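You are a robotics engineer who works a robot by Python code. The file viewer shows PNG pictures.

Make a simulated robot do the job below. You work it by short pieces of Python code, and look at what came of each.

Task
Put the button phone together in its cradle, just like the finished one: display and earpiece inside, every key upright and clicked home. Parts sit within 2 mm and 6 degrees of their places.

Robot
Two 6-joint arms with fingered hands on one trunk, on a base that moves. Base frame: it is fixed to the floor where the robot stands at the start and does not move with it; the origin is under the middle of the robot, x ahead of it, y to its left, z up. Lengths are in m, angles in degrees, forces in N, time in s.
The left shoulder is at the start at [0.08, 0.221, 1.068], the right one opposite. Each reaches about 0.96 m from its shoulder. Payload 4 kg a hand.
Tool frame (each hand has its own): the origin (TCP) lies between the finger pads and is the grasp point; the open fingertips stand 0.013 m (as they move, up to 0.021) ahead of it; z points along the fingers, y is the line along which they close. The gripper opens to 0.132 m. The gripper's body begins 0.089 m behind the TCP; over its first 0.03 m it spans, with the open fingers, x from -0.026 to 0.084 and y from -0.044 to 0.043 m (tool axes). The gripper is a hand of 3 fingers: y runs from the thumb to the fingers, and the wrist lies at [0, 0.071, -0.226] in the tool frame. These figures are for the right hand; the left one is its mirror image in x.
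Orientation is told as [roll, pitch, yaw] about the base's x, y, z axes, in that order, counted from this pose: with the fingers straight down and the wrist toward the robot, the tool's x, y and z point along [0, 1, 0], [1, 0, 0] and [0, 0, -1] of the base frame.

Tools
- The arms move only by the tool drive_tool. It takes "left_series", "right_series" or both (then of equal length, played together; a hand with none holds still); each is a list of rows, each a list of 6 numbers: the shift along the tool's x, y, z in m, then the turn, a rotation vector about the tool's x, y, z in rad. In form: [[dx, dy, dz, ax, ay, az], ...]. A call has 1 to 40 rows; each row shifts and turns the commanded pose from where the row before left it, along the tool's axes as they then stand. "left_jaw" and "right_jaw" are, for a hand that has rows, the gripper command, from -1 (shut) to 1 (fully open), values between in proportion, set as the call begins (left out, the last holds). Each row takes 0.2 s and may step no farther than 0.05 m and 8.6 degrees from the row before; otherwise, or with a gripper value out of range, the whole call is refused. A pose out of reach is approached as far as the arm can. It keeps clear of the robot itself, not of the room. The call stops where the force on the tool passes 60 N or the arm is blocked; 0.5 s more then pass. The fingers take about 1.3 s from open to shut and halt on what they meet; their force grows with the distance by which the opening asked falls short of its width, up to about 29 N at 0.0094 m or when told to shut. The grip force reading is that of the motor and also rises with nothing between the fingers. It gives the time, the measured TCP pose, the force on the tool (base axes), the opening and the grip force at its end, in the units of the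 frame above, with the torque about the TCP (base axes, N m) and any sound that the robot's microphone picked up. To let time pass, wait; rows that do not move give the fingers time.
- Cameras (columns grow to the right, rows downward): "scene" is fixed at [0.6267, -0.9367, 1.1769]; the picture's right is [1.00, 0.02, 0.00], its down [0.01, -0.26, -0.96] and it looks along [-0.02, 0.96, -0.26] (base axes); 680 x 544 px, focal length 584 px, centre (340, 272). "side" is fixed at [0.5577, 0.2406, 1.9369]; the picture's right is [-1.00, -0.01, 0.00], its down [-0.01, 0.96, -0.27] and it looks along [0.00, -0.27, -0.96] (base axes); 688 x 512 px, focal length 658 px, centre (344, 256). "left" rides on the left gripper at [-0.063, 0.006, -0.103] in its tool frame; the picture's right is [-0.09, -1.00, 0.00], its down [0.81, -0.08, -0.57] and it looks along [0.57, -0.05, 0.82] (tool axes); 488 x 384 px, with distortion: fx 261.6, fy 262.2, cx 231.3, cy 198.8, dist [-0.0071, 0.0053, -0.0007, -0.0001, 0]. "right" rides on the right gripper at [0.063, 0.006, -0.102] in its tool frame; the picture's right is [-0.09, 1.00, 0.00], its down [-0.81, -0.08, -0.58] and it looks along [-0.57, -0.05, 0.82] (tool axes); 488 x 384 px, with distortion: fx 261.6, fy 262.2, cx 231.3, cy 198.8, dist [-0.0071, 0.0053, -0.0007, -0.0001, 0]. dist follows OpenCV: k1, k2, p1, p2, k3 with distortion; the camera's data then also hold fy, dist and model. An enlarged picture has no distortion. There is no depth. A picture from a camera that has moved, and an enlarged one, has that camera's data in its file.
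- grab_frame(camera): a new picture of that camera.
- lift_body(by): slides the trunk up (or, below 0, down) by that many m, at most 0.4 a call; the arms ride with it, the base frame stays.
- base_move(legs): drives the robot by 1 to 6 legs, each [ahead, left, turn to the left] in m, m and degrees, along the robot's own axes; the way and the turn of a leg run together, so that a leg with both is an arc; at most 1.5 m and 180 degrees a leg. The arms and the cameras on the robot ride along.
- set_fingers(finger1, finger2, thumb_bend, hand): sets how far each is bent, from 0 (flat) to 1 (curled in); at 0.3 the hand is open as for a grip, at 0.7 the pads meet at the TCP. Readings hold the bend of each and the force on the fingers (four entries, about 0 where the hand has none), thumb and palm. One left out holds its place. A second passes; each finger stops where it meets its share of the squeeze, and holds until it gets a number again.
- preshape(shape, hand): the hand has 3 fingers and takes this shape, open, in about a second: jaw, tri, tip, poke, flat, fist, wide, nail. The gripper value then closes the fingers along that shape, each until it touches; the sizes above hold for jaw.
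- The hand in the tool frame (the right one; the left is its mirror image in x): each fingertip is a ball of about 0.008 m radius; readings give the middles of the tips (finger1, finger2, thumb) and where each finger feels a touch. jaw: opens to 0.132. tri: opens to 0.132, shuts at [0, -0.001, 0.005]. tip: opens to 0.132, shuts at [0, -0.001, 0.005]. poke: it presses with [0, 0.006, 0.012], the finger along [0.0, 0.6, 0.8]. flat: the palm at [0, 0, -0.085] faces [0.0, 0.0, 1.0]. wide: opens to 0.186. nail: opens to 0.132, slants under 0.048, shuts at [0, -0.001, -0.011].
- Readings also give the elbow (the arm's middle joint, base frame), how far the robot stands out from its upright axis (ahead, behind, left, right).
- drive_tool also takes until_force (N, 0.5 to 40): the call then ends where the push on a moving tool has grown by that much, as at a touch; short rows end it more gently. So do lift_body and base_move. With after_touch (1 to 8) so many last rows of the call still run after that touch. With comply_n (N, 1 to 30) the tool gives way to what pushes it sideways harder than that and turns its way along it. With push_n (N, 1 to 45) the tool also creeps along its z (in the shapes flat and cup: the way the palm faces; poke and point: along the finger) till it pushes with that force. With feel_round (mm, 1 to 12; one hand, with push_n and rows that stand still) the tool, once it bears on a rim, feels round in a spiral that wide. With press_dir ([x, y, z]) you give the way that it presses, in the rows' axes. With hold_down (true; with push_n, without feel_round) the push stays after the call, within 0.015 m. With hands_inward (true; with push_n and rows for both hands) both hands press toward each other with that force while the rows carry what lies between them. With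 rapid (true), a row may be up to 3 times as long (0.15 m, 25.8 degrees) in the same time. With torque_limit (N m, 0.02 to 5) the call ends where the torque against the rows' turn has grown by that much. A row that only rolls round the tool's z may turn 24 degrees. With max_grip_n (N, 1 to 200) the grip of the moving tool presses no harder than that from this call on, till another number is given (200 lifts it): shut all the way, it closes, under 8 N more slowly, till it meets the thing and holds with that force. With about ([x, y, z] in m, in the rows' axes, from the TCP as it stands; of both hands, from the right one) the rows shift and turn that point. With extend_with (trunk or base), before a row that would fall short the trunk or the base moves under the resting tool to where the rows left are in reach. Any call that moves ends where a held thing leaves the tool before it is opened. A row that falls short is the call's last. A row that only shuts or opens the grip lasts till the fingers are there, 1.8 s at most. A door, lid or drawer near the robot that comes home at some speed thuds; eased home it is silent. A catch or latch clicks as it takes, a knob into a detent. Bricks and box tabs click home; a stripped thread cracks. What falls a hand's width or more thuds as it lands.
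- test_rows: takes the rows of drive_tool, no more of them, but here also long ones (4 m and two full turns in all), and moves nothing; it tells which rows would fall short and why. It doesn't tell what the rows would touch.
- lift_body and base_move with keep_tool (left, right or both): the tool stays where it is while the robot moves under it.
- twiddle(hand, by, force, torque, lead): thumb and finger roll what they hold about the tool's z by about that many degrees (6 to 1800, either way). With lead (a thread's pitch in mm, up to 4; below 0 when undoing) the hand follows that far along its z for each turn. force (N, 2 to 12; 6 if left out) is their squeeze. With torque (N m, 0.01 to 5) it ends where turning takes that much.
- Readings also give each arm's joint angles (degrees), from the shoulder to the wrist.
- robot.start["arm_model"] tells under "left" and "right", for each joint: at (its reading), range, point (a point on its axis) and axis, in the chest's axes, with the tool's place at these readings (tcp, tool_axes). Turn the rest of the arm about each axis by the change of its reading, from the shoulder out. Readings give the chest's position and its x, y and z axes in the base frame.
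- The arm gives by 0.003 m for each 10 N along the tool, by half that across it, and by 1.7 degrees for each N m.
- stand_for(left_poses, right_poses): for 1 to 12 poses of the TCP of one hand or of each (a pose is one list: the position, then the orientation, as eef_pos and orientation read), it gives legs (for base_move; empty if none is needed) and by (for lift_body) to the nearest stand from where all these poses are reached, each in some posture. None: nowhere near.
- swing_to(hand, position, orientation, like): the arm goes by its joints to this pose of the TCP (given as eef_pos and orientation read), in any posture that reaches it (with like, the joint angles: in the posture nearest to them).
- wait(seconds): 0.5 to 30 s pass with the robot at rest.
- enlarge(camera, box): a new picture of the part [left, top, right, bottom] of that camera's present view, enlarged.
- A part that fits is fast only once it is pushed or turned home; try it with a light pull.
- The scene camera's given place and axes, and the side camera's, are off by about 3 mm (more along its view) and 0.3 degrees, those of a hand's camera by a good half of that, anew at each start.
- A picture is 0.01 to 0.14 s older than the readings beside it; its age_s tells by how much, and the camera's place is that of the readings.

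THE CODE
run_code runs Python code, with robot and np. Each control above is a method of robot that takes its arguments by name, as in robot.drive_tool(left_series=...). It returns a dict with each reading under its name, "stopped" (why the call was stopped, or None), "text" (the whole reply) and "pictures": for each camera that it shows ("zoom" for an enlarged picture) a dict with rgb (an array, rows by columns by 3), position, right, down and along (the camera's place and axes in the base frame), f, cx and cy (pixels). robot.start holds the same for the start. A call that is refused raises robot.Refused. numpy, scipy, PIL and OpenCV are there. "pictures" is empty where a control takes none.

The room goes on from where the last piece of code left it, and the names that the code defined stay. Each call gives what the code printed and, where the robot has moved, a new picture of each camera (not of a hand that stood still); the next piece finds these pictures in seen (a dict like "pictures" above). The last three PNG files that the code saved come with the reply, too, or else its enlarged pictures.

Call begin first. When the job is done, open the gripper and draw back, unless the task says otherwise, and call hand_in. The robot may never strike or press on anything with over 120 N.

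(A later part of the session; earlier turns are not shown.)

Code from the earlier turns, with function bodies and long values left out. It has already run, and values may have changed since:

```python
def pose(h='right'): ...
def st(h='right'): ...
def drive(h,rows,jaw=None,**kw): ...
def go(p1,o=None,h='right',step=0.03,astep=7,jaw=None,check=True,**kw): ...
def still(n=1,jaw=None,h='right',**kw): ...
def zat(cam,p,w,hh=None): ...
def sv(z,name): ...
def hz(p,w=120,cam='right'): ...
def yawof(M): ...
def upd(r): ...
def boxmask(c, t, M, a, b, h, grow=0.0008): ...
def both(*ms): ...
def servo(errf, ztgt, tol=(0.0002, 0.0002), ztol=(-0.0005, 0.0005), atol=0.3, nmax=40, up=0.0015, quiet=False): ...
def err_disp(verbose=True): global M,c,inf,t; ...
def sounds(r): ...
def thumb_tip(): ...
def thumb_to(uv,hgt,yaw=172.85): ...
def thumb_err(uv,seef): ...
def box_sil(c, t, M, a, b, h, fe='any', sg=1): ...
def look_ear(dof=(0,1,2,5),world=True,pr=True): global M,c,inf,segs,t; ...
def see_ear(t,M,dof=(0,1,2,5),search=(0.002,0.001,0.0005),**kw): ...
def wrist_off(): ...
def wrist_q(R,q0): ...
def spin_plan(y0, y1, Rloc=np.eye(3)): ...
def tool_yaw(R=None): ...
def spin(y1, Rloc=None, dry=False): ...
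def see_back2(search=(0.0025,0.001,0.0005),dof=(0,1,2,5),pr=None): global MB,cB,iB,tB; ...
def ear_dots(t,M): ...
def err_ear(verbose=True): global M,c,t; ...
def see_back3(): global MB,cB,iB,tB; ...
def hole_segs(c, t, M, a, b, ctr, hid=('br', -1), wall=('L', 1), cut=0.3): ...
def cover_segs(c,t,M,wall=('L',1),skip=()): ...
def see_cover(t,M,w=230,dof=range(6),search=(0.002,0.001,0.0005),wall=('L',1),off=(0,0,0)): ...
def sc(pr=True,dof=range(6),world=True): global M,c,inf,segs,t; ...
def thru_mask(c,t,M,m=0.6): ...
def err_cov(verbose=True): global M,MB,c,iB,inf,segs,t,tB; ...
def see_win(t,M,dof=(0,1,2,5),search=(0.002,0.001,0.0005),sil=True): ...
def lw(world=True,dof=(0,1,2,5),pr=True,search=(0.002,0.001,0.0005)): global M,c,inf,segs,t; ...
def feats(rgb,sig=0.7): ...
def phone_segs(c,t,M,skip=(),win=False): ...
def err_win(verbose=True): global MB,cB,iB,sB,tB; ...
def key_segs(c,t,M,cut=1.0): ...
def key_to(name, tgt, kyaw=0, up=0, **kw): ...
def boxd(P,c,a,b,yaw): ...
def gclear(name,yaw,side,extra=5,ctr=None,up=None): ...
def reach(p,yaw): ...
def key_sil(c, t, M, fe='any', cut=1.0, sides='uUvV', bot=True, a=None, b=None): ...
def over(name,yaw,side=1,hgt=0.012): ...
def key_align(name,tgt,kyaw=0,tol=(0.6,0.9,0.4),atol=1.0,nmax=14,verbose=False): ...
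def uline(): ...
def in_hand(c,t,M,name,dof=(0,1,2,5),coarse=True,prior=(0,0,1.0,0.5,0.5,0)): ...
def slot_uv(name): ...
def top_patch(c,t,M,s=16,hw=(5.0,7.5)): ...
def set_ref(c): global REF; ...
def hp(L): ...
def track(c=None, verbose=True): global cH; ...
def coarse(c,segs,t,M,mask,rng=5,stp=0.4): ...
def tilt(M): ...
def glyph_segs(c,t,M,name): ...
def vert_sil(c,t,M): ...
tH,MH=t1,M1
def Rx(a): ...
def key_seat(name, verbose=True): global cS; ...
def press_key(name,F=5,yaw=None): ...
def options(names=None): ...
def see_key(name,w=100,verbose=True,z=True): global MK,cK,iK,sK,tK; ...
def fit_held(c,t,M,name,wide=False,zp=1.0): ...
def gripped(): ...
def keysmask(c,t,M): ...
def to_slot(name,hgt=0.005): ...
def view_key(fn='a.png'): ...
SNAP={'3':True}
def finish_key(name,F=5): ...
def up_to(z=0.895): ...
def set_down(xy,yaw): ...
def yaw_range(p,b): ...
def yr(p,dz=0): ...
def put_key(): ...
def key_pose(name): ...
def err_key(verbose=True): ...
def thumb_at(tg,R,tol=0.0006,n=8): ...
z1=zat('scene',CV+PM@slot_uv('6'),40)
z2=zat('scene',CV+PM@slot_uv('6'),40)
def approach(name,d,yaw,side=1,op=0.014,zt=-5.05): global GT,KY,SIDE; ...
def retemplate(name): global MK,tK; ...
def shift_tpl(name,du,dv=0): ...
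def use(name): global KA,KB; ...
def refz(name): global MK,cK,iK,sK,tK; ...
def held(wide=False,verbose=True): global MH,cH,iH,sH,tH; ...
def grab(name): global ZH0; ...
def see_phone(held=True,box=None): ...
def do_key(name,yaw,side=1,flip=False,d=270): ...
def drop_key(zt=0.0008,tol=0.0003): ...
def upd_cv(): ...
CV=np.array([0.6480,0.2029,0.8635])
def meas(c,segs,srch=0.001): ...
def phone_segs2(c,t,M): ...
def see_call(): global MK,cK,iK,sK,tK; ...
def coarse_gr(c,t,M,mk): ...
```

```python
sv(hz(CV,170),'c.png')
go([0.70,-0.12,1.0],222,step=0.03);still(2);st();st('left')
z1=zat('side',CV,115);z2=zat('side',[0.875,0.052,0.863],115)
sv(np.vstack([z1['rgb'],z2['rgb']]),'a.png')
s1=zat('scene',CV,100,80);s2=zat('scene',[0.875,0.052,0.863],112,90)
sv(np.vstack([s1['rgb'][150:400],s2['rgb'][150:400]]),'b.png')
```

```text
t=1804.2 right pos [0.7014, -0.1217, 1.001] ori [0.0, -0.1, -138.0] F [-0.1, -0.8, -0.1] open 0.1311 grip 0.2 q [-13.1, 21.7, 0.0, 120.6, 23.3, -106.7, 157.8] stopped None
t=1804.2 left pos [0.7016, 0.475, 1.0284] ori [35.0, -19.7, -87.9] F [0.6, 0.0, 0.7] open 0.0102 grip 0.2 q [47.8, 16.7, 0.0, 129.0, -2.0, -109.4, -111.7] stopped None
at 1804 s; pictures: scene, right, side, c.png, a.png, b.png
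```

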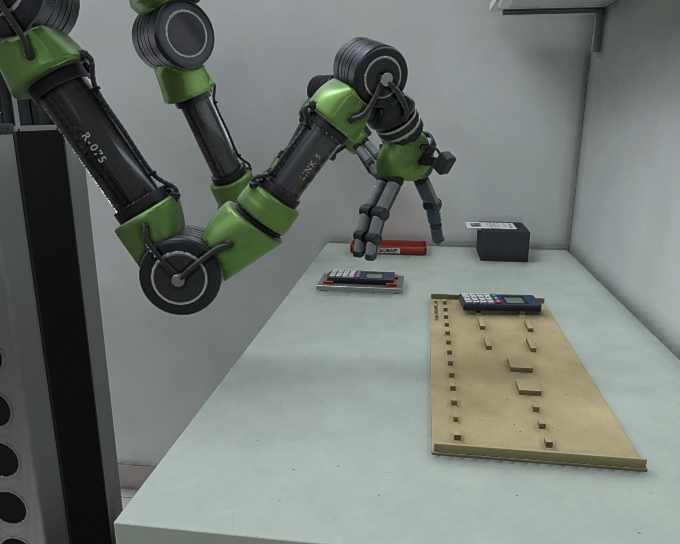

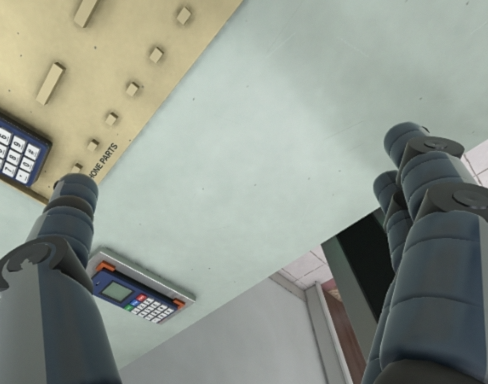

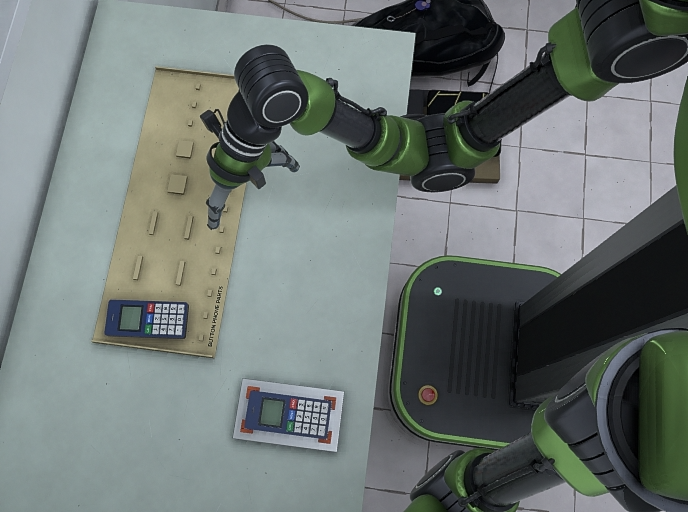

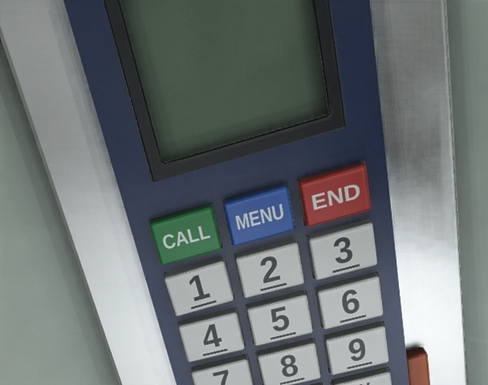

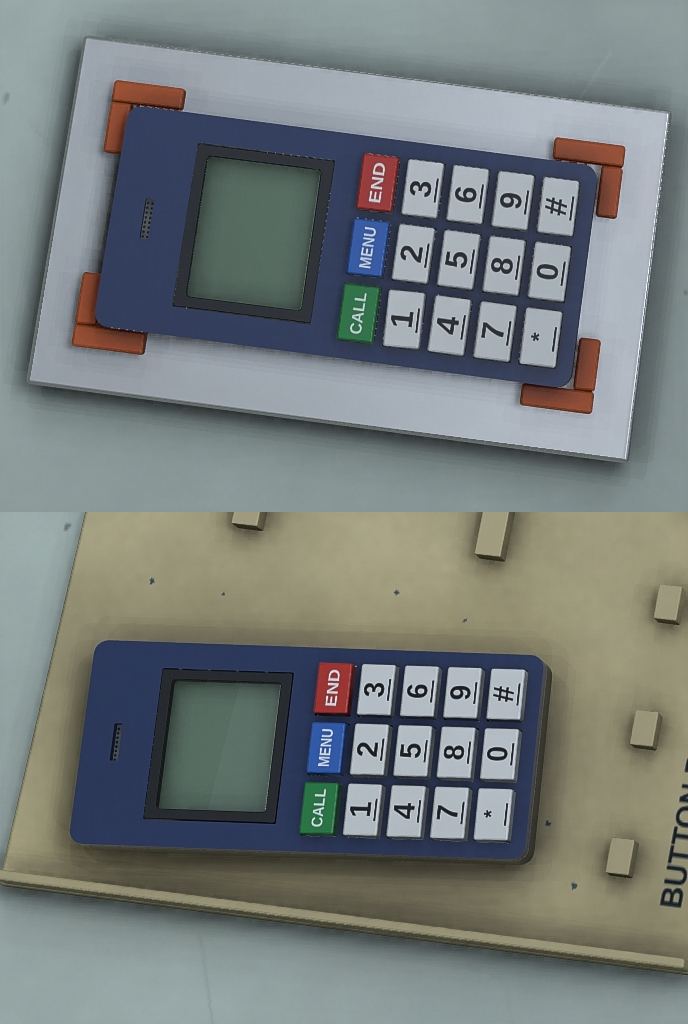

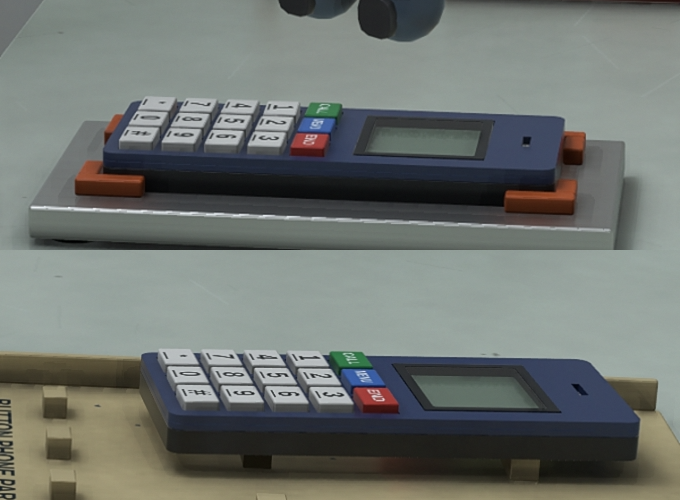

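```python
p,R=pose('left');P=np.array([p+R@v for v in ([0,-0.084,0.013],[0,0.082,0.013],[0,-0.084,-0.06],[0,0.082,-0.06])]);gap=(0.684-0.126*P[:,0]-P[:,1]).min();print(P.round(3),'wall gap',round(gap,3))
if gap>0.03 and P[:,2].min()>0.92:
    r=drive('left',[[0]*6]*2,jaw=1);print(sounds(r))
r=upd(robot.wait(seconds=2));print(sounds(r));st();st('left')
sv(zat('side',CV,115),'a.png')
```

```text
[[0.706 0.551 0.99 ]
 [0.712 0.395 1.046]
 [0.664 0.569 1.046]
 [0.669 0.413 1.102]] wall gap 0.031
[]
[]
t=1807.8 right pos [0.7016, -0.1217, 1.0014] ori [0.0, -0.1, -138.0] F [0.4, -0.2, -0.9] open 0.1311 grip 0.1 q [-13.1, 21.8, 0.0, 120.6, 23.3, -106.8, 157.8] stopped None
t=1807.8 left pos [0.7016, 0.4751, 1.0283] ori [35.0, -19.7, -87.9] F [0.0, 0.0, 0.4] open 0.1312 grip 0.0 q [47.8, 16.7, 0.0, 129.0, -2.0, -109.4, -111.7] stopped None
at 1808 s; pictures: scene, left, side, a.png
```

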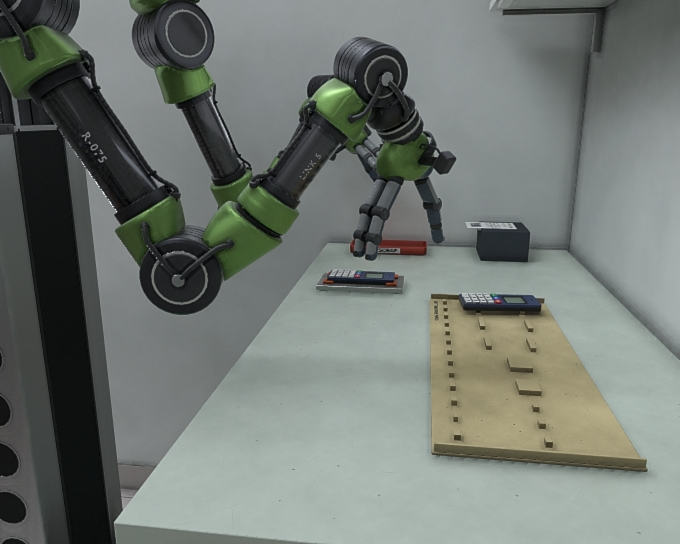

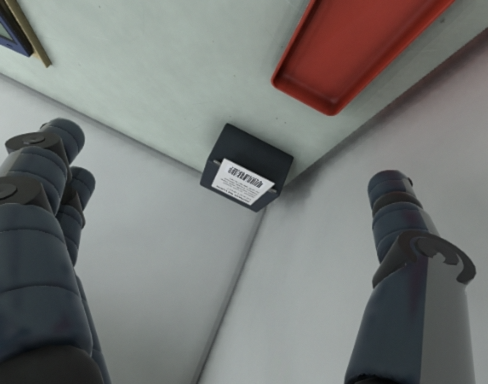

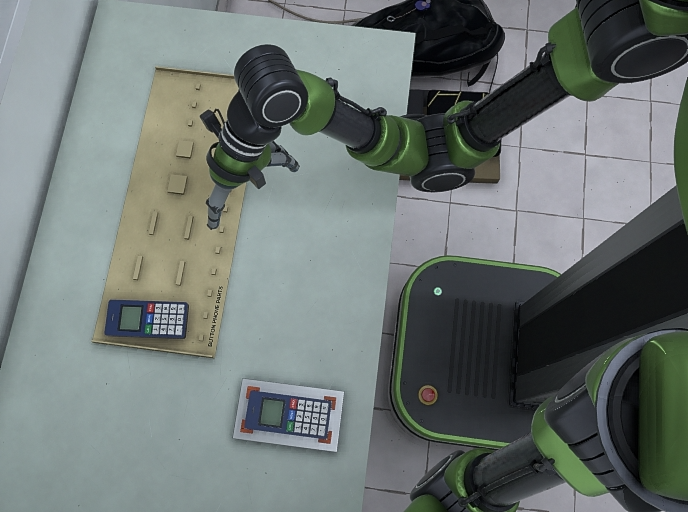

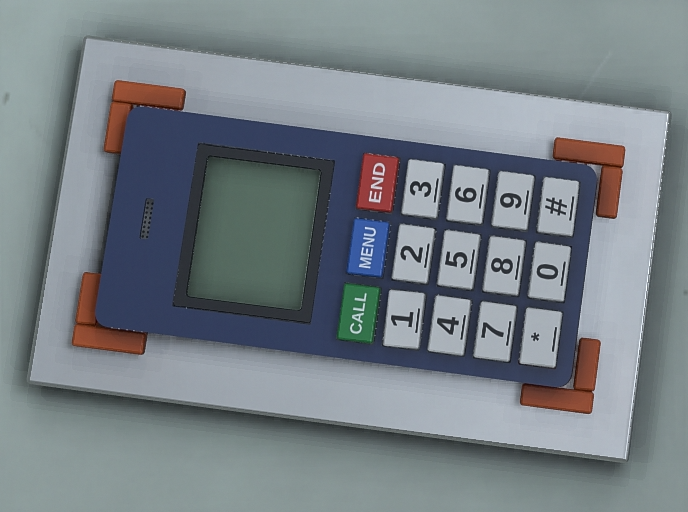

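Request:
hand_in()

```text
Handed in.
```

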